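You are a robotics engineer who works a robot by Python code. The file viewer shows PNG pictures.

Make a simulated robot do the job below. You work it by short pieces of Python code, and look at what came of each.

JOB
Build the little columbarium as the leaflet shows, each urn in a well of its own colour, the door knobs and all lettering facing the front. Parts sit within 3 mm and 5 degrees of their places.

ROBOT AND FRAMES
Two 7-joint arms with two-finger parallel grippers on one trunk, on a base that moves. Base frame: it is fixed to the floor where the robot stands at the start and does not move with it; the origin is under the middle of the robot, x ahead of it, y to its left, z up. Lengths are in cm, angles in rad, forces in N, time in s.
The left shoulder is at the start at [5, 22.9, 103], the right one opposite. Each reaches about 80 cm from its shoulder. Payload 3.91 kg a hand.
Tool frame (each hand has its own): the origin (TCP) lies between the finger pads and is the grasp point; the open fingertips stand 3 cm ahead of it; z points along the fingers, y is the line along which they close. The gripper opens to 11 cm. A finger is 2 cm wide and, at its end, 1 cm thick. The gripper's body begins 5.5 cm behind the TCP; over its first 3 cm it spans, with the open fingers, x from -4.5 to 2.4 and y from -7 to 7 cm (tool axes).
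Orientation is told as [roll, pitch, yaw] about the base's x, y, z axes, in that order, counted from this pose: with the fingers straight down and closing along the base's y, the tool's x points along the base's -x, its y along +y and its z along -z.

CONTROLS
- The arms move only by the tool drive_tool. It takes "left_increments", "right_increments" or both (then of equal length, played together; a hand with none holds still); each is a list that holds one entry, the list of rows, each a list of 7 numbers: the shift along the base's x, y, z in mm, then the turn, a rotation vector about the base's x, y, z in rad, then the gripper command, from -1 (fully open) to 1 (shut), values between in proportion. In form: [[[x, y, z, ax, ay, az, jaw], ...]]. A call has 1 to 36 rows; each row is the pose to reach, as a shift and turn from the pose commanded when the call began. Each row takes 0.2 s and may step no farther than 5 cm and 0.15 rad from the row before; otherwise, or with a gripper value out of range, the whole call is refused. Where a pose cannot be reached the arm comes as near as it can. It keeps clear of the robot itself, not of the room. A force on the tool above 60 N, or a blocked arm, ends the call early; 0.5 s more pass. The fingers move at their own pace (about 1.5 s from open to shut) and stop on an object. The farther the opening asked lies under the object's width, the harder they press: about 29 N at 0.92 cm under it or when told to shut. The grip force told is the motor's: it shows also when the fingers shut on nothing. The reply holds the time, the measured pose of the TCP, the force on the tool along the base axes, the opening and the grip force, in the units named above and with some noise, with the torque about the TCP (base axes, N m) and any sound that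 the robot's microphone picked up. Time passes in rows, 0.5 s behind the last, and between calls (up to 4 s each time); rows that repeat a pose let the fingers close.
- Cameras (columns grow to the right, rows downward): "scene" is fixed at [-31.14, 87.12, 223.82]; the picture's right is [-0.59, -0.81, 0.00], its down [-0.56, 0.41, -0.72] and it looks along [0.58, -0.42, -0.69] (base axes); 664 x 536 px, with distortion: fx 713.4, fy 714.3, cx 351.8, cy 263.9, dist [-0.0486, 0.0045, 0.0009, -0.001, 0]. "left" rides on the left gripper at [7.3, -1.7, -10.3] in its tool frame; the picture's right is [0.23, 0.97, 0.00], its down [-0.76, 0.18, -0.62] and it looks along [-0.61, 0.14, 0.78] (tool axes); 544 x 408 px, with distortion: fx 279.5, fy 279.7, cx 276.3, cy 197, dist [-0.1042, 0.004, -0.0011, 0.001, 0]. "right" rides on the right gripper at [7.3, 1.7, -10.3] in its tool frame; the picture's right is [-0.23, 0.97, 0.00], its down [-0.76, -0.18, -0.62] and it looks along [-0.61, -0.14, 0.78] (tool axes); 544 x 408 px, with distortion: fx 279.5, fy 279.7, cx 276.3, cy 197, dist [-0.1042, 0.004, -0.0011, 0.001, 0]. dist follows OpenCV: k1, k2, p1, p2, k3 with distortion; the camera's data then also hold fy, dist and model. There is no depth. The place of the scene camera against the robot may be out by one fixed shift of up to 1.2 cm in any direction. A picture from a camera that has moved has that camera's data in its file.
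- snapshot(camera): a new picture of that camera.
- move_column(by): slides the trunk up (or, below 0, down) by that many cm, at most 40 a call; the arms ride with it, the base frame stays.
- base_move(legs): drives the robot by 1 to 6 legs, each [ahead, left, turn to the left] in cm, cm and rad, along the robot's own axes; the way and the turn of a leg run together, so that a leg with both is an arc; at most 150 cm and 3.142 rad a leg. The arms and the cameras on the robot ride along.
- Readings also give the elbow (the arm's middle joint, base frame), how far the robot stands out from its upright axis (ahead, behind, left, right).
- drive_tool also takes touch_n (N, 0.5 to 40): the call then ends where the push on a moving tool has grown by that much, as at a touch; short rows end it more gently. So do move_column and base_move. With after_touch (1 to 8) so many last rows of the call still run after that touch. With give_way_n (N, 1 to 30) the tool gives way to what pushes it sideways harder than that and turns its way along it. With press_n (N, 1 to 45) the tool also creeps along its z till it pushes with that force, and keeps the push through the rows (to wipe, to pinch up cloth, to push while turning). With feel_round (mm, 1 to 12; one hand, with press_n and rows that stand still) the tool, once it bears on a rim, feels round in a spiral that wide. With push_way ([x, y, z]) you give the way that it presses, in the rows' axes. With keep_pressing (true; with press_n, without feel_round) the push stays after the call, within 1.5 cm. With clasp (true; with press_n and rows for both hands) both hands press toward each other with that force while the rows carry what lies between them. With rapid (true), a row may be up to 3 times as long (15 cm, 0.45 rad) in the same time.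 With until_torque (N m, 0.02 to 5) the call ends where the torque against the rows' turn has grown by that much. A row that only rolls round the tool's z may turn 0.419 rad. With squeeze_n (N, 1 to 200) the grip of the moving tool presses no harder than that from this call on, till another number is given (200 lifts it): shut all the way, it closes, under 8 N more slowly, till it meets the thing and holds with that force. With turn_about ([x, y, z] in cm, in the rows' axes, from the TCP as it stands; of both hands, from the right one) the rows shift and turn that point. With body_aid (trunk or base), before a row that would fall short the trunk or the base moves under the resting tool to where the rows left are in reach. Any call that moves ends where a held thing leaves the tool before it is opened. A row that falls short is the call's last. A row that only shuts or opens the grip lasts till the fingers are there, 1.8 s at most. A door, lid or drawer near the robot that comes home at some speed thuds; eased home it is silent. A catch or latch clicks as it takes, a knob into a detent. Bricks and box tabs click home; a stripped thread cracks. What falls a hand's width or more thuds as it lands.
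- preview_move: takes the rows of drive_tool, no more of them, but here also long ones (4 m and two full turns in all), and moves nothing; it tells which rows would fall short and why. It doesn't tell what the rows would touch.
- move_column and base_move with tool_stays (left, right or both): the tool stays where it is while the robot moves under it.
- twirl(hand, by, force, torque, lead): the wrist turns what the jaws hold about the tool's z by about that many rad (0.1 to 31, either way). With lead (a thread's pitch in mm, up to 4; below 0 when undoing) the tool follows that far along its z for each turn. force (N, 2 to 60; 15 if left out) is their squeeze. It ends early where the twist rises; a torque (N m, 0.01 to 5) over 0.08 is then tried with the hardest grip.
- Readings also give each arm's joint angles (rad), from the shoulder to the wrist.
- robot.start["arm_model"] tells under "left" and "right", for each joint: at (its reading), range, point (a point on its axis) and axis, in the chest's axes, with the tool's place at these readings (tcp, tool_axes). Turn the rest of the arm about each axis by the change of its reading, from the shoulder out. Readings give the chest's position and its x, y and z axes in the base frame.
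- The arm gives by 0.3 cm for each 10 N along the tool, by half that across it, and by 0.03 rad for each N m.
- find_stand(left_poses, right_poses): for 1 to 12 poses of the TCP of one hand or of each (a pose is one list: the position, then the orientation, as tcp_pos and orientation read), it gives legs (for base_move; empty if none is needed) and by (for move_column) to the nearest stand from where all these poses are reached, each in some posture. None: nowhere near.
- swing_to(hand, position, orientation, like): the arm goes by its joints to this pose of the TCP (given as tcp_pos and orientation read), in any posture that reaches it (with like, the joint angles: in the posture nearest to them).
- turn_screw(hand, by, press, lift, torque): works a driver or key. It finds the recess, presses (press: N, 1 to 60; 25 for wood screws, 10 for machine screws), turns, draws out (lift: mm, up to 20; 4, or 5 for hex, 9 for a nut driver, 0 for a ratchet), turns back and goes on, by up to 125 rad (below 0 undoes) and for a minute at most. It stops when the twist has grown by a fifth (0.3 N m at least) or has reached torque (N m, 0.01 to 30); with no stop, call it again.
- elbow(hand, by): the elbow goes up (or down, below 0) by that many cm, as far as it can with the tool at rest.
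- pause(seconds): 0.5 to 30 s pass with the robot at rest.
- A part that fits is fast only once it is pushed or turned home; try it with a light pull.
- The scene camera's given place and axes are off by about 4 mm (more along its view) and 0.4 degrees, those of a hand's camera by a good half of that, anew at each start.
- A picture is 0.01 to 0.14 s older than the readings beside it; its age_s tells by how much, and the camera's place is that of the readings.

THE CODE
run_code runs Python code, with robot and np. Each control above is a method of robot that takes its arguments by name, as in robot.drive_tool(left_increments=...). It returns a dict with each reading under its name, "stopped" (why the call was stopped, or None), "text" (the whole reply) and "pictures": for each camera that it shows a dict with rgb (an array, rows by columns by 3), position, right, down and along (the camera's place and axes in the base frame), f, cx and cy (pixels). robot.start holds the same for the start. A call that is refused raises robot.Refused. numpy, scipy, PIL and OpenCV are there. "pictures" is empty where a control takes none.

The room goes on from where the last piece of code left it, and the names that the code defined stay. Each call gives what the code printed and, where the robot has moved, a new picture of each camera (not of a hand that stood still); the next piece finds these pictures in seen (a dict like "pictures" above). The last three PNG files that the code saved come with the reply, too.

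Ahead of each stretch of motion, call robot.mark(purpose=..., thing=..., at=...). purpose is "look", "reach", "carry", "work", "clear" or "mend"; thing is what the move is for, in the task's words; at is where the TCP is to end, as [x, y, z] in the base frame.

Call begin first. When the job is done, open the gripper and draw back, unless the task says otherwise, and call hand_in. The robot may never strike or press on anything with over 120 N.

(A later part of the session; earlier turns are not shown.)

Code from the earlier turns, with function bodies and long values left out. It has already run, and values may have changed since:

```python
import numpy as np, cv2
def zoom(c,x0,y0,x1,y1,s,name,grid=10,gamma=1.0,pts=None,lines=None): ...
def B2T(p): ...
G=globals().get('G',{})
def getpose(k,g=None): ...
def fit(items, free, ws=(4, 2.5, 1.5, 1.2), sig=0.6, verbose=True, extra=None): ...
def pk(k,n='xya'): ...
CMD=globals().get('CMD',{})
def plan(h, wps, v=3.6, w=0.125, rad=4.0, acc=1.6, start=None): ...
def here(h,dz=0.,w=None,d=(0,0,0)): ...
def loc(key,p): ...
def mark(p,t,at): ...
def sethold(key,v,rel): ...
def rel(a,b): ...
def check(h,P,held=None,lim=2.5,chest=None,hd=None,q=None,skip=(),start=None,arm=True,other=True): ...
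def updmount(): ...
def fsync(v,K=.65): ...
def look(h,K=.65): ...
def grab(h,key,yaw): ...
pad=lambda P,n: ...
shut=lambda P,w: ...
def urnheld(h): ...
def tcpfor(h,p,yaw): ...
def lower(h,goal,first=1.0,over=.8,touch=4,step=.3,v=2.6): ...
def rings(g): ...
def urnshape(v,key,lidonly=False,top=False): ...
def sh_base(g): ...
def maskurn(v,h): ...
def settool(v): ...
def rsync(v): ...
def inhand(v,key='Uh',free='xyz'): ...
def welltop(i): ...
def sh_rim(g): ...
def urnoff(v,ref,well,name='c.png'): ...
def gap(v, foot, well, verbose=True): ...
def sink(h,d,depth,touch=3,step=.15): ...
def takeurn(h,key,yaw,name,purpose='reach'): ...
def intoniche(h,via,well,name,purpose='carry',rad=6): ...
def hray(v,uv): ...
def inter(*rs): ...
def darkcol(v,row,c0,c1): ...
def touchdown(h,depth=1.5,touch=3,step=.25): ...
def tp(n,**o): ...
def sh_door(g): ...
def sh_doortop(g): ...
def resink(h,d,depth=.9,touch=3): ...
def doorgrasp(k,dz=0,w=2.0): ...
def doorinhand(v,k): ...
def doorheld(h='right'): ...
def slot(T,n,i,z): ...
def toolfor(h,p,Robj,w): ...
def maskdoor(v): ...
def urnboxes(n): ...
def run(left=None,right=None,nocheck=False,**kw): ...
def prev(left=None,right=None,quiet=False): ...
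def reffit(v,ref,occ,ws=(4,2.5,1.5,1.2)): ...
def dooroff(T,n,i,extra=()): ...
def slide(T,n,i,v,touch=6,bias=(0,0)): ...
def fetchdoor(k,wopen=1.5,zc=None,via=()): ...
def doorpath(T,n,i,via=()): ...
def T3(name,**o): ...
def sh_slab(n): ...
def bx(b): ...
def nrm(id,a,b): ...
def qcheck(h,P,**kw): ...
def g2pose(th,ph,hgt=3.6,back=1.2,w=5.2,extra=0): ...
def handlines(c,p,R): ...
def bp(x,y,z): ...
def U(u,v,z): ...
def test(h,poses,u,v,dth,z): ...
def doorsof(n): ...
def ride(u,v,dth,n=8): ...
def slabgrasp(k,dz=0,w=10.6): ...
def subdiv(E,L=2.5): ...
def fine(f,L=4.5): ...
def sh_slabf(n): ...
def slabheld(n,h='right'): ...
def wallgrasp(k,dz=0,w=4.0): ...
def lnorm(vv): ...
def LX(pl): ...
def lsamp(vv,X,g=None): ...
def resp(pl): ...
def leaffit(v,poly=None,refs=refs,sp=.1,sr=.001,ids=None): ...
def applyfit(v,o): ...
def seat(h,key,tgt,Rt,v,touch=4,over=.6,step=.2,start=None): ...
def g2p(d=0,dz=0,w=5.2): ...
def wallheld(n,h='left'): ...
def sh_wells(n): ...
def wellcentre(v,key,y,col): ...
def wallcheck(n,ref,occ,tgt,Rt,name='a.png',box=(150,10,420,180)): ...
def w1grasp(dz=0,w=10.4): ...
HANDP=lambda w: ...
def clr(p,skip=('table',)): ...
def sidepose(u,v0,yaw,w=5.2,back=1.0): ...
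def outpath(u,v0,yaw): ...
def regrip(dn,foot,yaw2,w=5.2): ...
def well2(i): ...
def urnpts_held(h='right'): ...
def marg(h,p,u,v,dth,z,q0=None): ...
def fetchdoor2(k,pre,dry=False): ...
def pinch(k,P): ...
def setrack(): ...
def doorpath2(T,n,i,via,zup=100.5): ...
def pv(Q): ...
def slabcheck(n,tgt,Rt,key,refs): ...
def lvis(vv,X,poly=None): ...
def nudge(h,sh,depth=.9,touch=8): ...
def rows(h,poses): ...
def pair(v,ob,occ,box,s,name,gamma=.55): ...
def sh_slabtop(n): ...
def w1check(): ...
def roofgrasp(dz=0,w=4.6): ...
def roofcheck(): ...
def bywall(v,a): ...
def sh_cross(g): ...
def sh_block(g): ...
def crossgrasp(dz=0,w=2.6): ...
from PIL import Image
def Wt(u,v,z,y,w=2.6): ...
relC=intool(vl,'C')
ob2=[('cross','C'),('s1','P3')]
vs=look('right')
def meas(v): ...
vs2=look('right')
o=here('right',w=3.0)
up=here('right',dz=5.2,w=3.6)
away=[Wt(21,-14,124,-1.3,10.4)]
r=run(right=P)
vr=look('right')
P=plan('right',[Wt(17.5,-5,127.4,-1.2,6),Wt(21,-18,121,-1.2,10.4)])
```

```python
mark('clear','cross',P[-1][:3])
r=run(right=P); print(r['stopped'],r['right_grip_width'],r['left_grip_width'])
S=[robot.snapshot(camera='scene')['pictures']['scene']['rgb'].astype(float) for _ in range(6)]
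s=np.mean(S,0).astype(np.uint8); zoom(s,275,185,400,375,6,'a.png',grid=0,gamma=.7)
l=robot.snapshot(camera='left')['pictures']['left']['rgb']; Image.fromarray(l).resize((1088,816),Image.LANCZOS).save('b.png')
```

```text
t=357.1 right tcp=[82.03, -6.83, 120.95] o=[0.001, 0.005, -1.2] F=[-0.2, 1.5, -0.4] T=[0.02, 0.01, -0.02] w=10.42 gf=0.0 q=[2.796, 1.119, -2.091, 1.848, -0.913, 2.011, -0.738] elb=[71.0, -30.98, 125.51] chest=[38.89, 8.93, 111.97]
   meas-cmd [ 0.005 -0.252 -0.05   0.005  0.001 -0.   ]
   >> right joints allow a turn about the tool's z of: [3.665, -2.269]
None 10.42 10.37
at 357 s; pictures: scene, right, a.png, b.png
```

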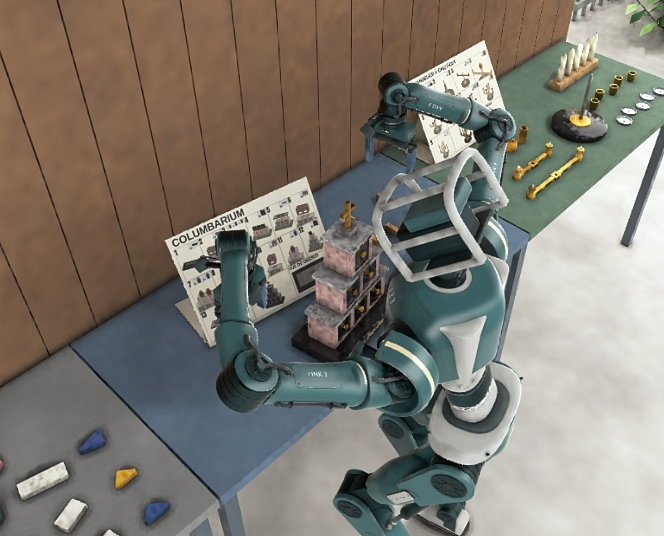

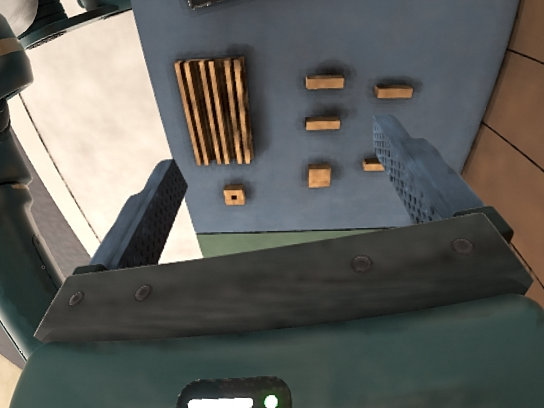

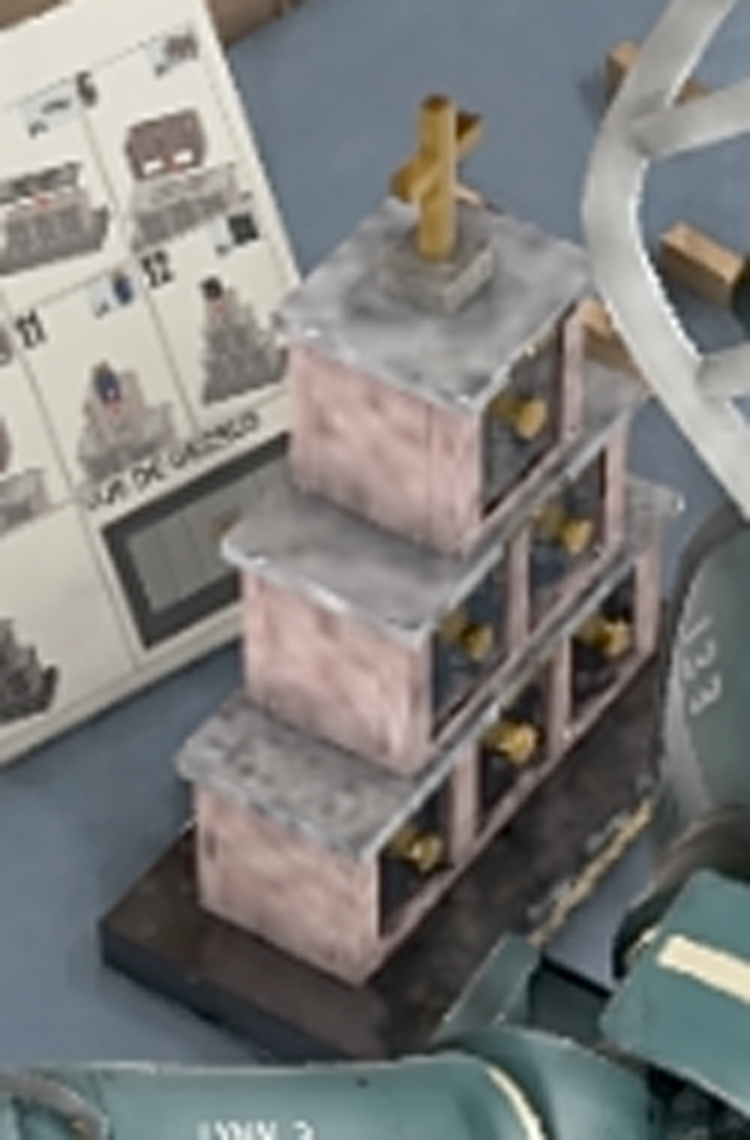

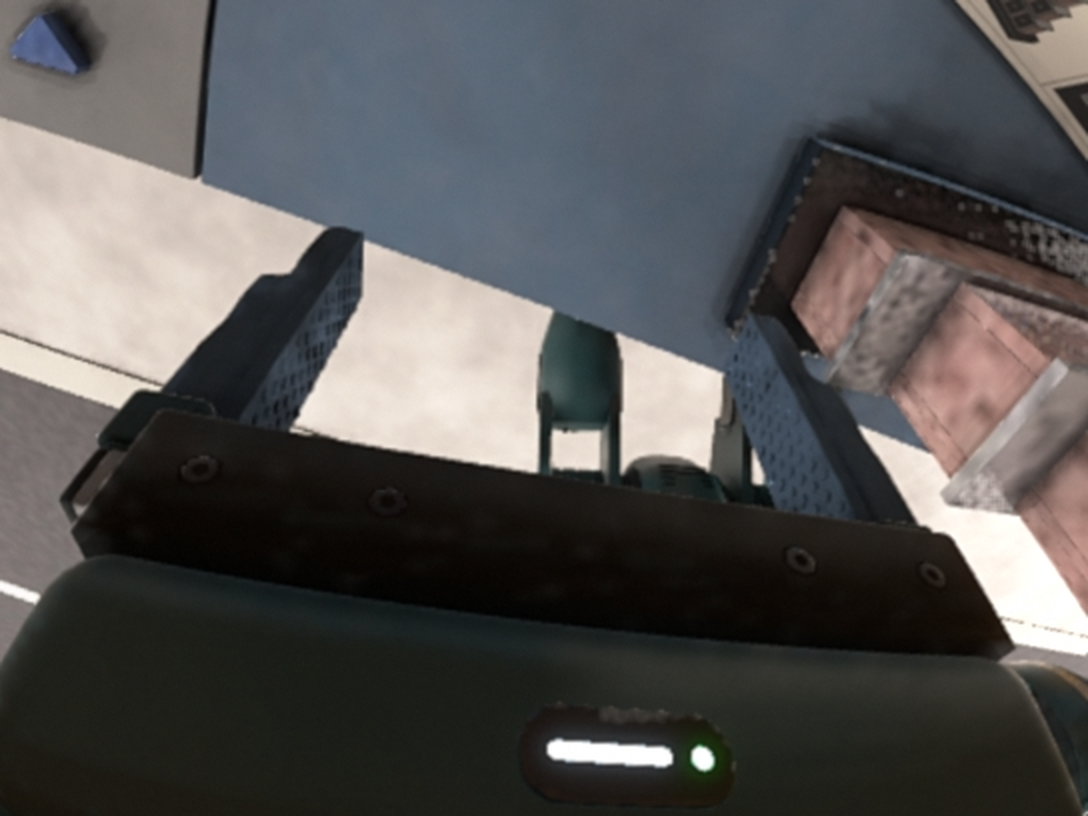

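Request:
hand_in()

```text
Handed in.
```

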